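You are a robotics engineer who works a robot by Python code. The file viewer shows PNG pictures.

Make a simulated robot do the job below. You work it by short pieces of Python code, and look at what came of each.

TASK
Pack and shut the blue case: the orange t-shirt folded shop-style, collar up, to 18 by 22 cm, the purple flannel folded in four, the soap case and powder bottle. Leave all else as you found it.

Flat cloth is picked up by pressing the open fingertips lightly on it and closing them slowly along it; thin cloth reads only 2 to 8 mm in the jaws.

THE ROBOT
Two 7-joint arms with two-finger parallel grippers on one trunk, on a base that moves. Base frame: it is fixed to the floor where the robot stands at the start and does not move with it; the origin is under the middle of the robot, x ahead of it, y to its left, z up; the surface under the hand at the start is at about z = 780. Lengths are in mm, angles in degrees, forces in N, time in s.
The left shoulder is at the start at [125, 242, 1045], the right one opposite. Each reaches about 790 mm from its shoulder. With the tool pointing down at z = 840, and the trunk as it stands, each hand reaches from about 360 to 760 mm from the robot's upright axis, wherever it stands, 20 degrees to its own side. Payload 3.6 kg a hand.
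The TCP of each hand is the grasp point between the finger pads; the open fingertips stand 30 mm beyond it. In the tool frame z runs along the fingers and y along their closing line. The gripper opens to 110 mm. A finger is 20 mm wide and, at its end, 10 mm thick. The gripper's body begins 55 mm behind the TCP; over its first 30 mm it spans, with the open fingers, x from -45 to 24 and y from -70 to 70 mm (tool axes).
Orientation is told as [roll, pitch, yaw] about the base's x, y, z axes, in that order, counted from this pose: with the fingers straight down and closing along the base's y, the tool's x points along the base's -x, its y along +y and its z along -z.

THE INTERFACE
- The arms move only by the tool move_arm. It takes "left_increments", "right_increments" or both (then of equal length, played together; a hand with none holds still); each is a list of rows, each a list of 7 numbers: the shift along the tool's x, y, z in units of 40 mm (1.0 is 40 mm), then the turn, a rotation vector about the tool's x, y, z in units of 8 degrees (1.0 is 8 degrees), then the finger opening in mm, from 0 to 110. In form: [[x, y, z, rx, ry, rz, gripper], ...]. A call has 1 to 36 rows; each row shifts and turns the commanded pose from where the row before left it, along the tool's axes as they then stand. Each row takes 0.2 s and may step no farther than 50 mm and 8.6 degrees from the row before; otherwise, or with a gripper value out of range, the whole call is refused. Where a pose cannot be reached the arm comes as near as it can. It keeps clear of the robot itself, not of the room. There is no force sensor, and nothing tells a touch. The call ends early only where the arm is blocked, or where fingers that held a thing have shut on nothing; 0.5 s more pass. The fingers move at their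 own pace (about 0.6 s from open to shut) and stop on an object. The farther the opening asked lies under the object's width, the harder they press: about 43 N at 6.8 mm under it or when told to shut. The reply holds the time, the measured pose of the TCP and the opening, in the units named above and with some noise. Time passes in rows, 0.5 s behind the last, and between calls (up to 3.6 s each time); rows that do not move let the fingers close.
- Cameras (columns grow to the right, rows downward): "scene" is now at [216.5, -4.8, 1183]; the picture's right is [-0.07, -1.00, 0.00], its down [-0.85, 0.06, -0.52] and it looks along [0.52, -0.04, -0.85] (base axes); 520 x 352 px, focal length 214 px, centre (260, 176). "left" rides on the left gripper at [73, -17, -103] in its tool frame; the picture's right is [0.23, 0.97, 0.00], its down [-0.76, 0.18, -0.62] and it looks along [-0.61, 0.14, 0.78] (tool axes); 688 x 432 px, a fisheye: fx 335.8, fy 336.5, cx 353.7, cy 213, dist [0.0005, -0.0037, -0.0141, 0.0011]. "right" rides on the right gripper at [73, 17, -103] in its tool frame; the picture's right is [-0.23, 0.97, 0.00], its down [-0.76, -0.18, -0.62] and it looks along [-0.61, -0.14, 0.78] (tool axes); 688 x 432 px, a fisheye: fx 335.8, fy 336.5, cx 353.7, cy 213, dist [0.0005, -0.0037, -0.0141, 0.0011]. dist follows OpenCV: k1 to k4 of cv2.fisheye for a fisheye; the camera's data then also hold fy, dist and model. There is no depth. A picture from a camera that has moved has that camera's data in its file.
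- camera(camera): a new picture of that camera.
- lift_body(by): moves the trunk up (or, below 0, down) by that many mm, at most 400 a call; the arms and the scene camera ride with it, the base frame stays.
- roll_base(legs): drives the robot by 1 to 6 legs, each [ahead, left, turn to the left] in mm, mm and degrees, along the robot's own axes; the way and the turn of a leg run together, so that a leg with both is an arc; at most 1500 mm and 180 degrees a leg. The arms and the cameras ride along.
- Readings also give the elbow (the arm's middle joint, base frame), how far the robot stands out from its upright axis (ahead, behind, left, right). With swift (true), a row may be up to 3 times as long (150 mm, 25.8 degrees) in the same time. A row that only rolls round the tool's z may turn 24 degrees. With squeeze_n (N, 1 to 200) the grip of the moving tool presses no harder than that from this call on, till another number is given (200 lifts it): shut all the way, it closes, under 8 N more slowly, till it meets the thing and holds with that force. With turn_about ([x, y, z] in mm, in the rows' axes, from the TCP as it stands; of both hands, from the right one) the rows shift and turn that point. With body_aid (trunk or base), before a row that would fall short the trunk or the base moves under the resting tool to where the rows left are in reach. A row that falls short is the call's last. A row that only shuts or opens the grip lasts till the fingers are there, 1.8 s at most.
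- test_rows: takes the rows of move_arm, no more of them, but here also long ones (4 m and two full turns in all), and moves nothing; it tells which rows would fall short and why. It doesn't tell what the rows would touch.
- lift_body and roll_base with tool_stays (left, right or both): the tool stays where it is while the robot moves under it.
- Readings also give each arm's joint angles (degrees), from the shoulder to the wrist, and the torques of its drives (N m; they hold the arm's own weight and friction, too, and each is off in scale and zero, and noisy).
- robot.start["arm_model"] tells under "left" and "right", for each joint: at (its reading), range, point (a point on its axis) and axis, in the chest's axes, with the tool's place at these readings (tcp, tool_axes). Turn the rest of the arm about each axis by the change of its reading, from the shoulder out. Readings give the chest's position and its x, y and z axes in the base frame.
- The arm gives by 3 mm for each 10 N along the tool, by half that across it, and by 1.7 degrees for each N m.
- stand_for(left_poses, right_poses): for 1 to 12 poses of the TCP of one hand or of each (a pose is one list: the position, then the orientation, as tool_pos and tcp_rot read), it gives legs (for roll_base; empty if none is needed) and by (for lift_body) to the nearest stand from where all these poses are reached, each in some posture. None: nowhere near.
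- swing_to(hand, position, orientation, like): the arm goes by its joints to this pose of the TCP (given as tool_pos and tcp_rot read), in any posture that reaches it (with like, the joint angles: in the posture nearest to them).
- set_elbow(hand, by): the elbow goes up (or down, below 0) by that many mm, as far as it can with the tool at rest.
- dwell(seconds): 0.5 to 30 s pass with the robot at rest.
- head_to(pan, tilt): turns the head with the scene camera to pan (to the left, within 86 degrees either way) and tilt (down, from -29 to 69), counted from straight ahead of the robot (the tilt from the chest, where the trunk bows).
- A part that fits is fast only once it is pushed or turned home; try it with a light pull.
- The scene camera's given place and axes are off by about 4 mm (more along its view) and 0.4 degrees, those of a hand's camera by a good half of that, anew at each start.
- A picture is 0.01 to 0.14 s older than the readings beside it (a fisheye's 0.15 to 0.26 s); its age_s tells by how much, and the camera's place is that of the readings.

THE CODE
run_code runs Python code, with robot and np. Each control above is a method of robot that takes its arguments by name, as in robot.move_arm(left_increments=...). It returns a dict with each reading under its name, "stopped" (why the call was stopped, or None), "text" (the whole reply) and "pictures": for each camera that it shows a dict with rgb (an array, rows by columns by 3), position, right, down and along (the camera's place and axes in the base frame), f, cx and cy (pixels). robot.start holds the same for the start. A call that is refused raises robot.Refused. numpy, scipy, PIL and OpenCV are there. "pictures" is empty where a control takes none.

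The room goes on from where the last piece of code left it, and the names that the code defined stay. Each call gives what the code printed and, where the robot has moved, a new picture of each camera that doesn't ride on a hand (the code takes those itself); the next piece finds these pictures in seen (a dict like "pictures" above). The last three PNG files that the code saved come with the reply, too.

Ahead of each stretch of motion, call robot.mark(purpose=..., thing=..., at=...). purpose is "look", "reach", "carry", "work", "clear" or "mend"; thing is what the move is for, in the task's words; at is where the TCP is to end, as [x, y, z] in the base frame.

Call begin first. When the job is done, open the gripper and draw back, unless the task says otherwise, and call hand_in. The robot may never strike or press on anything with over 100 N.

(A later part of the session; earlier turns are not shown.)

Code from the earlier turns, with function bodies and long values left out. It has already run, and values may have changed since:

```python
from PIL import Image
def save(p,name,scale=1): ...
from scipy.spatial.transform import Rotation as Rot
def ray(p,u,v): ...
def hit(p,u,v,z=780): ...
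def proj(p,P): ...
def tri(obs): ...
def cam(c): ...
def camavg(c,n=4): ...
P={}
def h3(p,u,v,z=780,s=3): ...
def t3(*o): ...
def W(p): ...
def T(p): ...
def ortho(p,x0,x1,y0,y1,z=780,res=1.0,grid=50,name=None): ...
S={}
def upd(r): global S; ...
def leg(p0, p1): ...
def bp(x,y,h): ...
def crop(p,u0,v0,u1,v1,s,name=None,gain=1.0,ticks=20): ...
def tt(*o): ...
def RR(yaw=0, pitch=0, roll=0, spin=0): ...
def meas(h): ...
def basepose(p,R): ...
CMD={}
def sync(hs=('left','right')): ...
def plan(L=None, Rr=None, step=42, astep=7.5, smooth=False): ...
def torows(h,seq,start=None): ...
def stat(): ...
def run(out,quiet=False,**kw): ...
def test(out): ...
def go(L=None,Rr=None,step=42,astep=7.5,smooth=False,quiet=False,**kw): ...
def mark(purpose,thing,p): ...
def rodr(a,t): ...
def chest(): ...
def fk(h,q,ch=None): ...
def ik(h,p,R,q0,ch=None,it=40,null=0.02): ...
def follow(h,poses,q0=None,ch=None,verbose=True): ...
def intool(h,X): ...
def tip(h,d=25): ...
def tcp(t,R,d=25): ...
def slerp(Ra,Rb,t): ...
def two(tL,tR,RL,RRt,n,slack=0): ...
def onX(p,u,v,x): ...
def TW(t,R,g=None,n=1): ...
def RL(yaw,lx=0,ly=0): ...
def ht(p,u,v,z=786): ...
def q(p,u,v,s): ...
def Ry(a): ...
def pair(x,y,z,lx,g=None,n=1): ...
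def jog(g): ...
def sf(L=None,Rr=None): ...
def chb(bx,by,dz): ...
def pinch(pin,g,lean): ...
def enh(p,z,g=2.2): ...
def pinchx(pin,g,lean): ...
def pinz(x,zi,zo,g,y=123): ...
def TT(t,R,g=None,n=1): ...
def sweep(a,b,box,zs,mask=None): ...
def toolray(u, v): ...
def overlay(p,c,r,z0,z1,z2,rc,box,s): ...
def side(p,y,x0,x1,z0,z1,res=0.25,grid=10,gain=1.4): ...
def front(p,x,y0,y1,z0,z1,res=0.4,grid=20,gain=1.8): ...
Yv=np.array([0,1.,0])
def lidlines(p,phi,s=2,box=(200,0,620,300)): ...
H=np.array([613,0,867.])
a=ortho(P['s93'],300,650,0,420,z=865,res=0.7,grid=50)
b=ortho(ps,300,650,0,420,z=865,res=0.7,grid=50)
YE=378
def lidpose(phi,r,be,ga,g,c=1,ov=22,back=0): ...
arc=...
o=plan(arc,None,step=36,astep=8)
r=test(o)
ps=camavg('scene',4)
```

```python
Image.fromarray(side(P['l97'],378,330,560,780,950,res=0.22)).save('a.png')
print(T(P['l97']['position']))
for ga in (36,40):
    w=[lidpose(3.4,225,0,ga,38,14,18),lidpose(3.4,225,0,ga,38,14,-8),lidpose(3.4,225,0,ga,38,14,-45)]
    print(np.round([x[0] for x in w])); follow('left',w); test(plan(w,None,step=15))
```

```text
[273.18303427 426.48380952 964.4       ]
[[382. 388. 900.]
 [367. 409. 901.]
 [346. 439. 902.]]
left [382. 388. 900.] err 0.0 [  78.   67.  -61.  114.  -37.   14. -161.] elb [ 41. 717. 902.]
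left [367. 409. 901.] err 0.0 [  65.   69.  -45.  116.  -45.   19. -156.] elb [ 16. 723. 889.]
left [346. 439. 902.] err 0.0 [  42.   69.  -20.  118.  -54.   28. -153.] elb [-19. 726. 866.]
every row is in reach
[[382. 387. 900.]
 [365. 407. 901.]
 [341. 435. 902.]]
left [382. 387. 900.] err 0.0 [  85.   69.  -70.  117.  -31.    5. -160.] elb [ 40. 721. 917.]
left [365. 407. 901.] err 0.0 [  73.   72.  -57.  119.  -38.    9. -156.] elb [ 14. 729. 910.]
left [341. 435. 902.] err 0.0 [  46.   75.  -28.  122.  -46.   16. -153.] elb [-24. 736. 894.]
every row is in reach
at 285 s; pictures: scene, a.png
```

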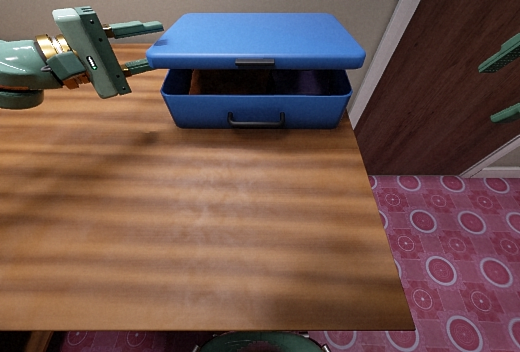

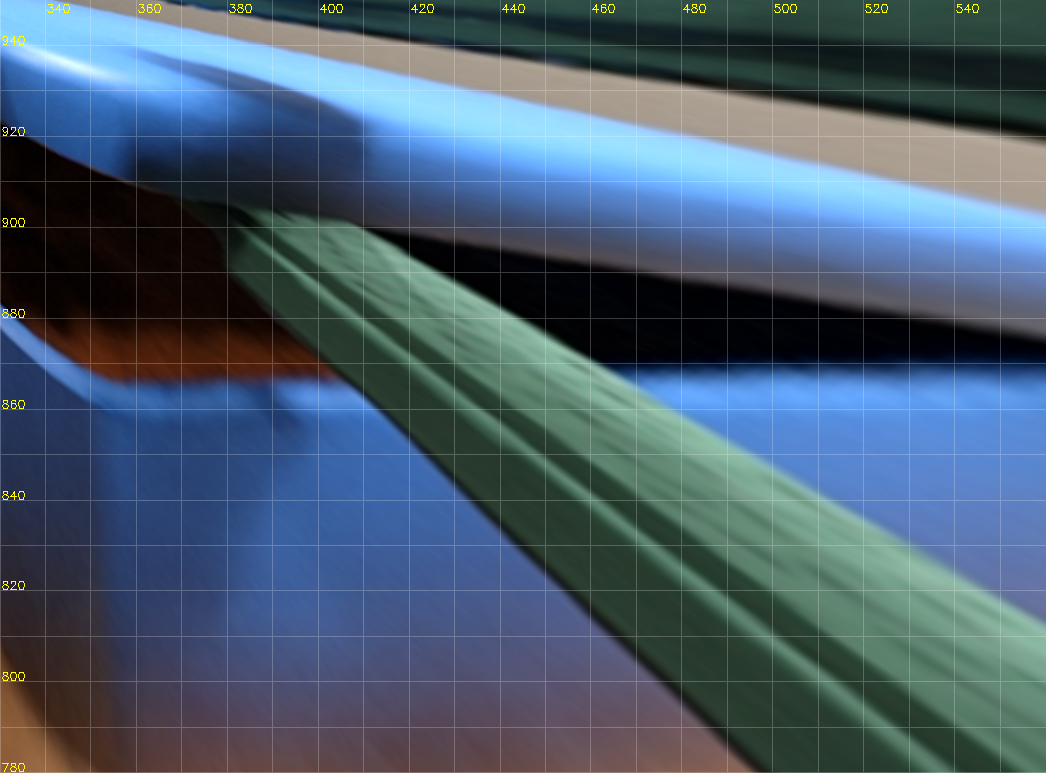

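```python
w=[lidpose(6,225,0,38,38,14,18),lidpose(3.6,225,0,38,38,14,16),lidpose(2.9,225,0,38,38,14,10),lidpose(2.9,225,0,38,38,14,1),lidpose(2.7,225,0,38,38,14,-8),lidpose(2.7,225,0,38,38,14,-18),lidpose(3.5,225,0,38,38,14,-45)]
o=plan(w,None,step=30); r=test(o); assert 'every row' in r['text']
run(o)
P['l98']=camavg('left',3); save(P['l98'],'l.png',2)
ps=camavg('scene',6); P['s98']=ps; crop(ps,140,0,370,140,5,'c.png',gain=1.1);
```

```text
every row is in reach
left [344.  436.7 902.9] err [ 0.5 -0.4  0.4] 0.2 gap 37.8 q [58.7, 77.6, -42.2, 119.9, -24.5, 16.9, -173.2] elb [-19. 740. 915.]
right [239.5 -95.4 964.9] err [-0.   0.4  0.4] 0.0 gap 60.0 q [152.9, 69.4, -97.6, 128.1, -116.2, 116.1, -69.8] elb [  22. -326. 1058.]
t 287.3 chest [-104.  198.  980.] trunk [-93.0, 670.0]
at 287 s; pictures: scene, l.png, c.png
```

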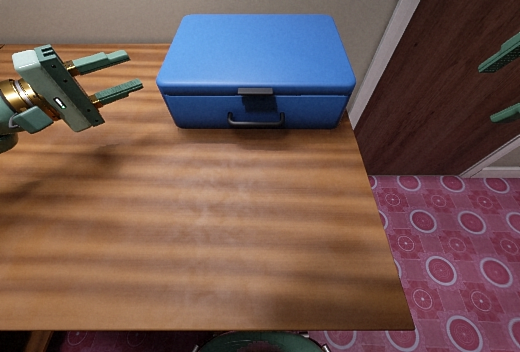

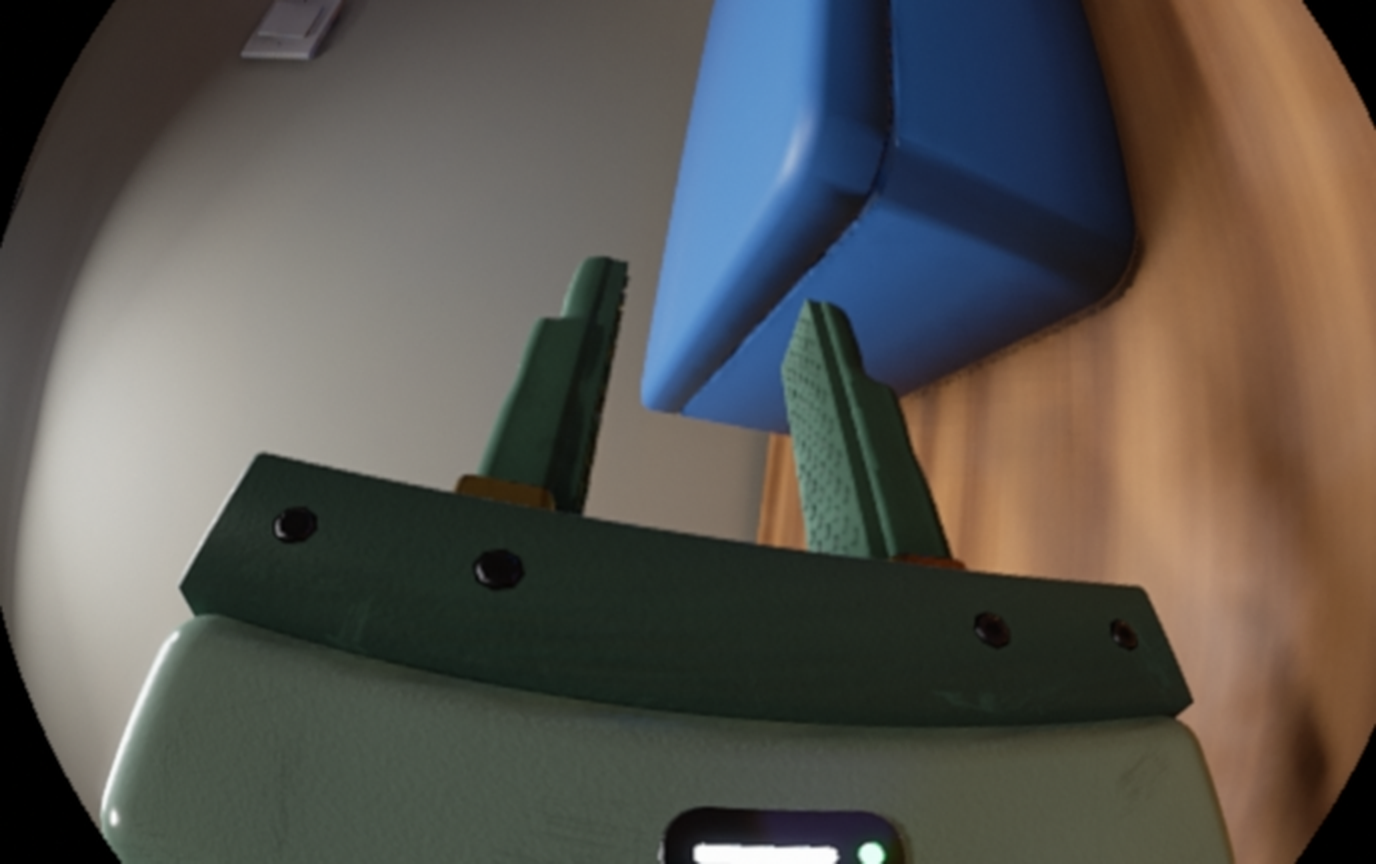

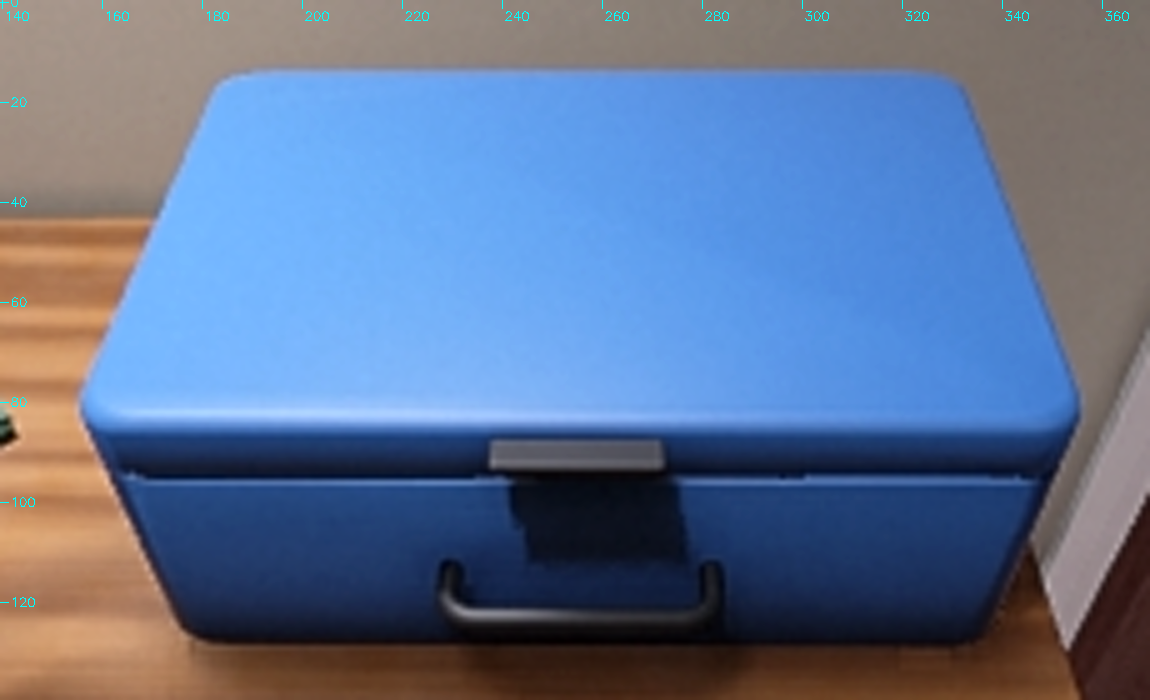

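```python
Image.fromarray(side(P['l98'],378,325,625,775,905,res=0.25)).save('a.png')
crop(P['l98'],310,0,480,230,5,'c.png',gain=1.5)
pr=camavg('right',3); save(pr,'r.png',1.5)
```

```text
at 287 s; pictures: a.png, c.png, r.png
```

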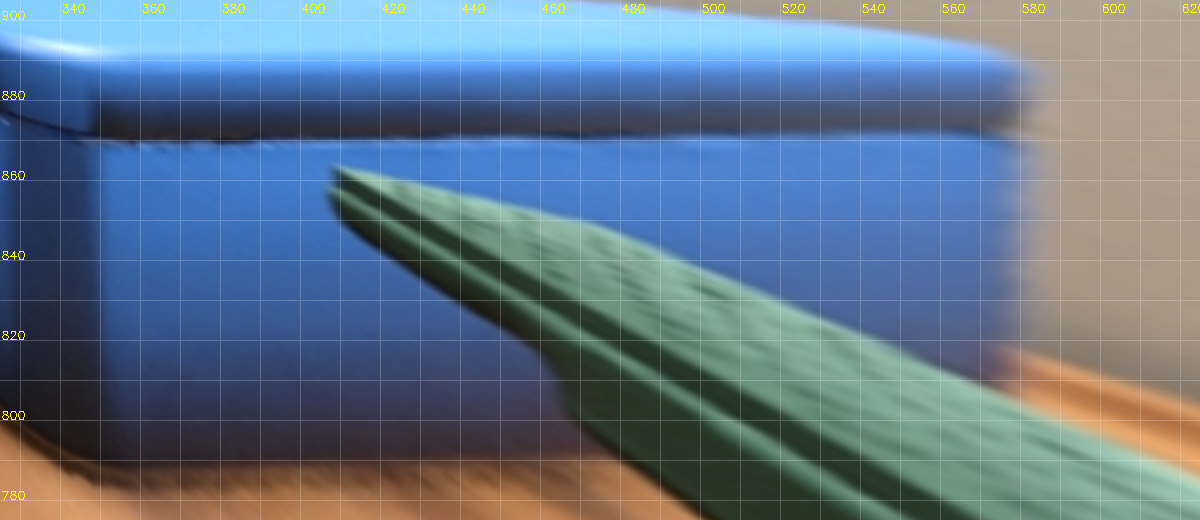

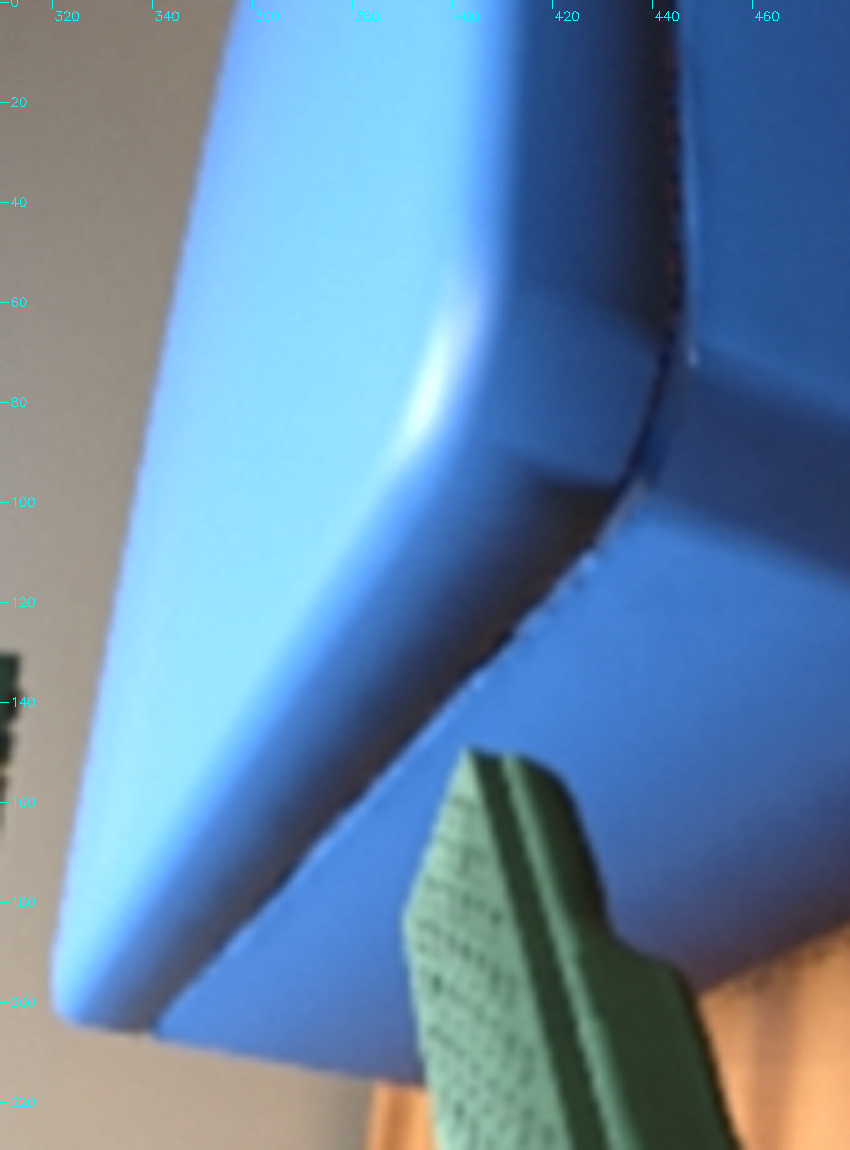

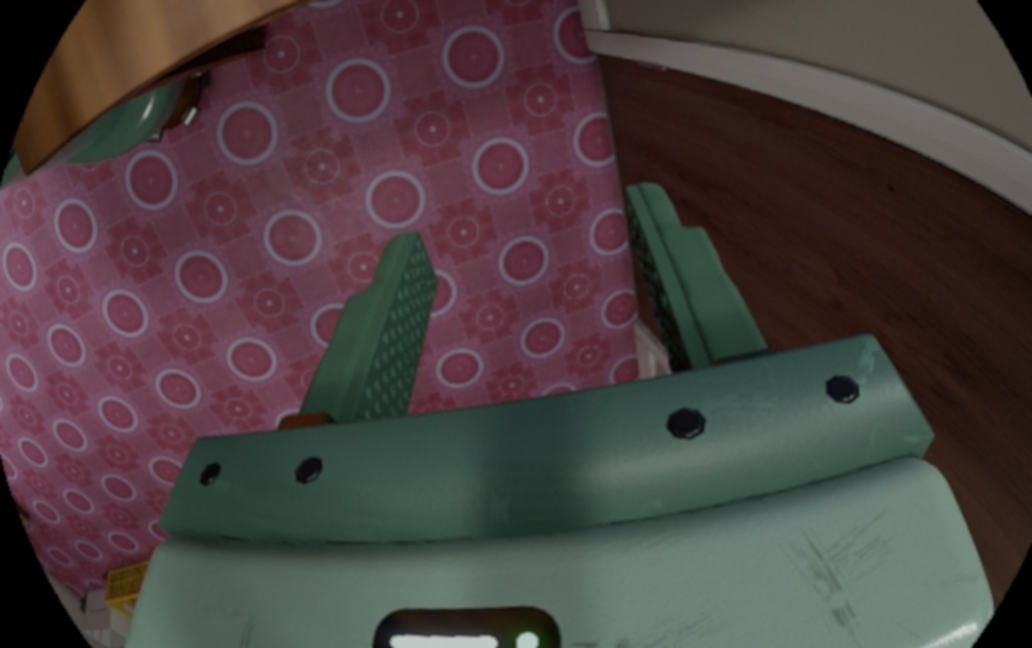

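```python
R0_=CMD['left'][1]
Rend=Rot.from_euler('z',22,degrees=True).as_matrix()@R0_@Rot.from_euler('z',18,degrees=True).as_matrix()
w=[([265,530,960],Rend,100)]
follow('left',w)
Rend2=Rot.from_euler('z',22,degrees=True).as_matrix()@R0_@Rot.from_euler('z',-18,degrees=True).as_matrix()
follow('left',[([265,530,960],Rend2,100)])
o=plan(w,None,step=40); r=test(o)
```

```text
left [265. 530. 960.] err 0.0 [ -62.   70.   85.  139.  -87.    4. -112.] elb [-164.  743.  963.]
left [265. 530. 960.] err 0.3 [-64.  70.  86. 139. -84.   3. -78.] elb [-164.  743.  966.]
every row is in reach
at 287 s; pictures: scene
```

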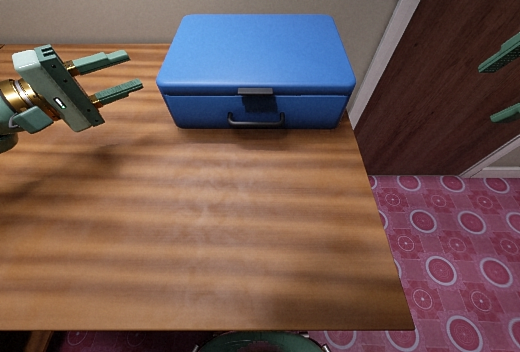

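```python
Rend=R0_@Rot.from_euler('z',-20,degrees=True).as_matrix()
w=[([335,540,965],Rend,100)]
qq,worst=follow('left',w); print(S['left_joint angles'])
o=plan(w,None,step=42); r=test(o)
if 'every row' in r['text'] and worst<2 and qq[3]<130:
    mark('clear','blue case',w[0][0]); run(o)
    ps=camavg('scene',4); save(ps,'s.png',2)
```

```text
left [335. 540. 965.] err 0.0 [  12.   84.   15.  110.  -27.   41. -154.] elb [-63. 750. 943.]
[58.7, 77.6, -42.2, 119.9, -24.5, 16.9, -173.2]
every row is in reach
left [335.3 539.8 965.4] err [ 0.3 -0.2  0.4] 0.3 gap 99.9 q [42.2, 94.2, -22.1, 109.7, -6.0, 39.3, -170.8] elb [-64. 751. 992.]
right [239.6 -95.6 964.6] err [0.1 0.2 0.1] 0.1 gap 60.0 q [152.7, 69.4, -97.3, 128.1, -116.3, 116.3, -69.9] elb [  22. -326. 1057.]
t 288.4 chest [-104.  198.  979.] trunk [-93.0, 670.0]
at 288 s; pictures: scene, s.png
```

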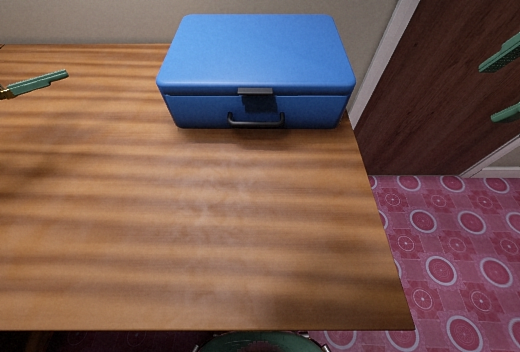

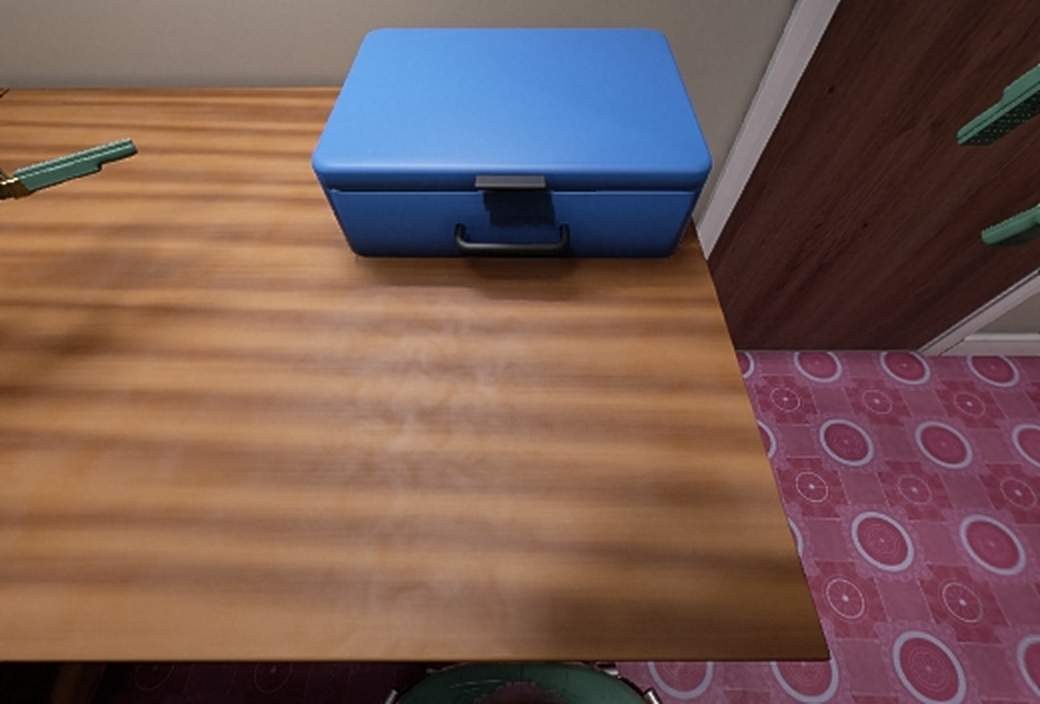

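Request:
hand_in()

```text
Handed in.
```

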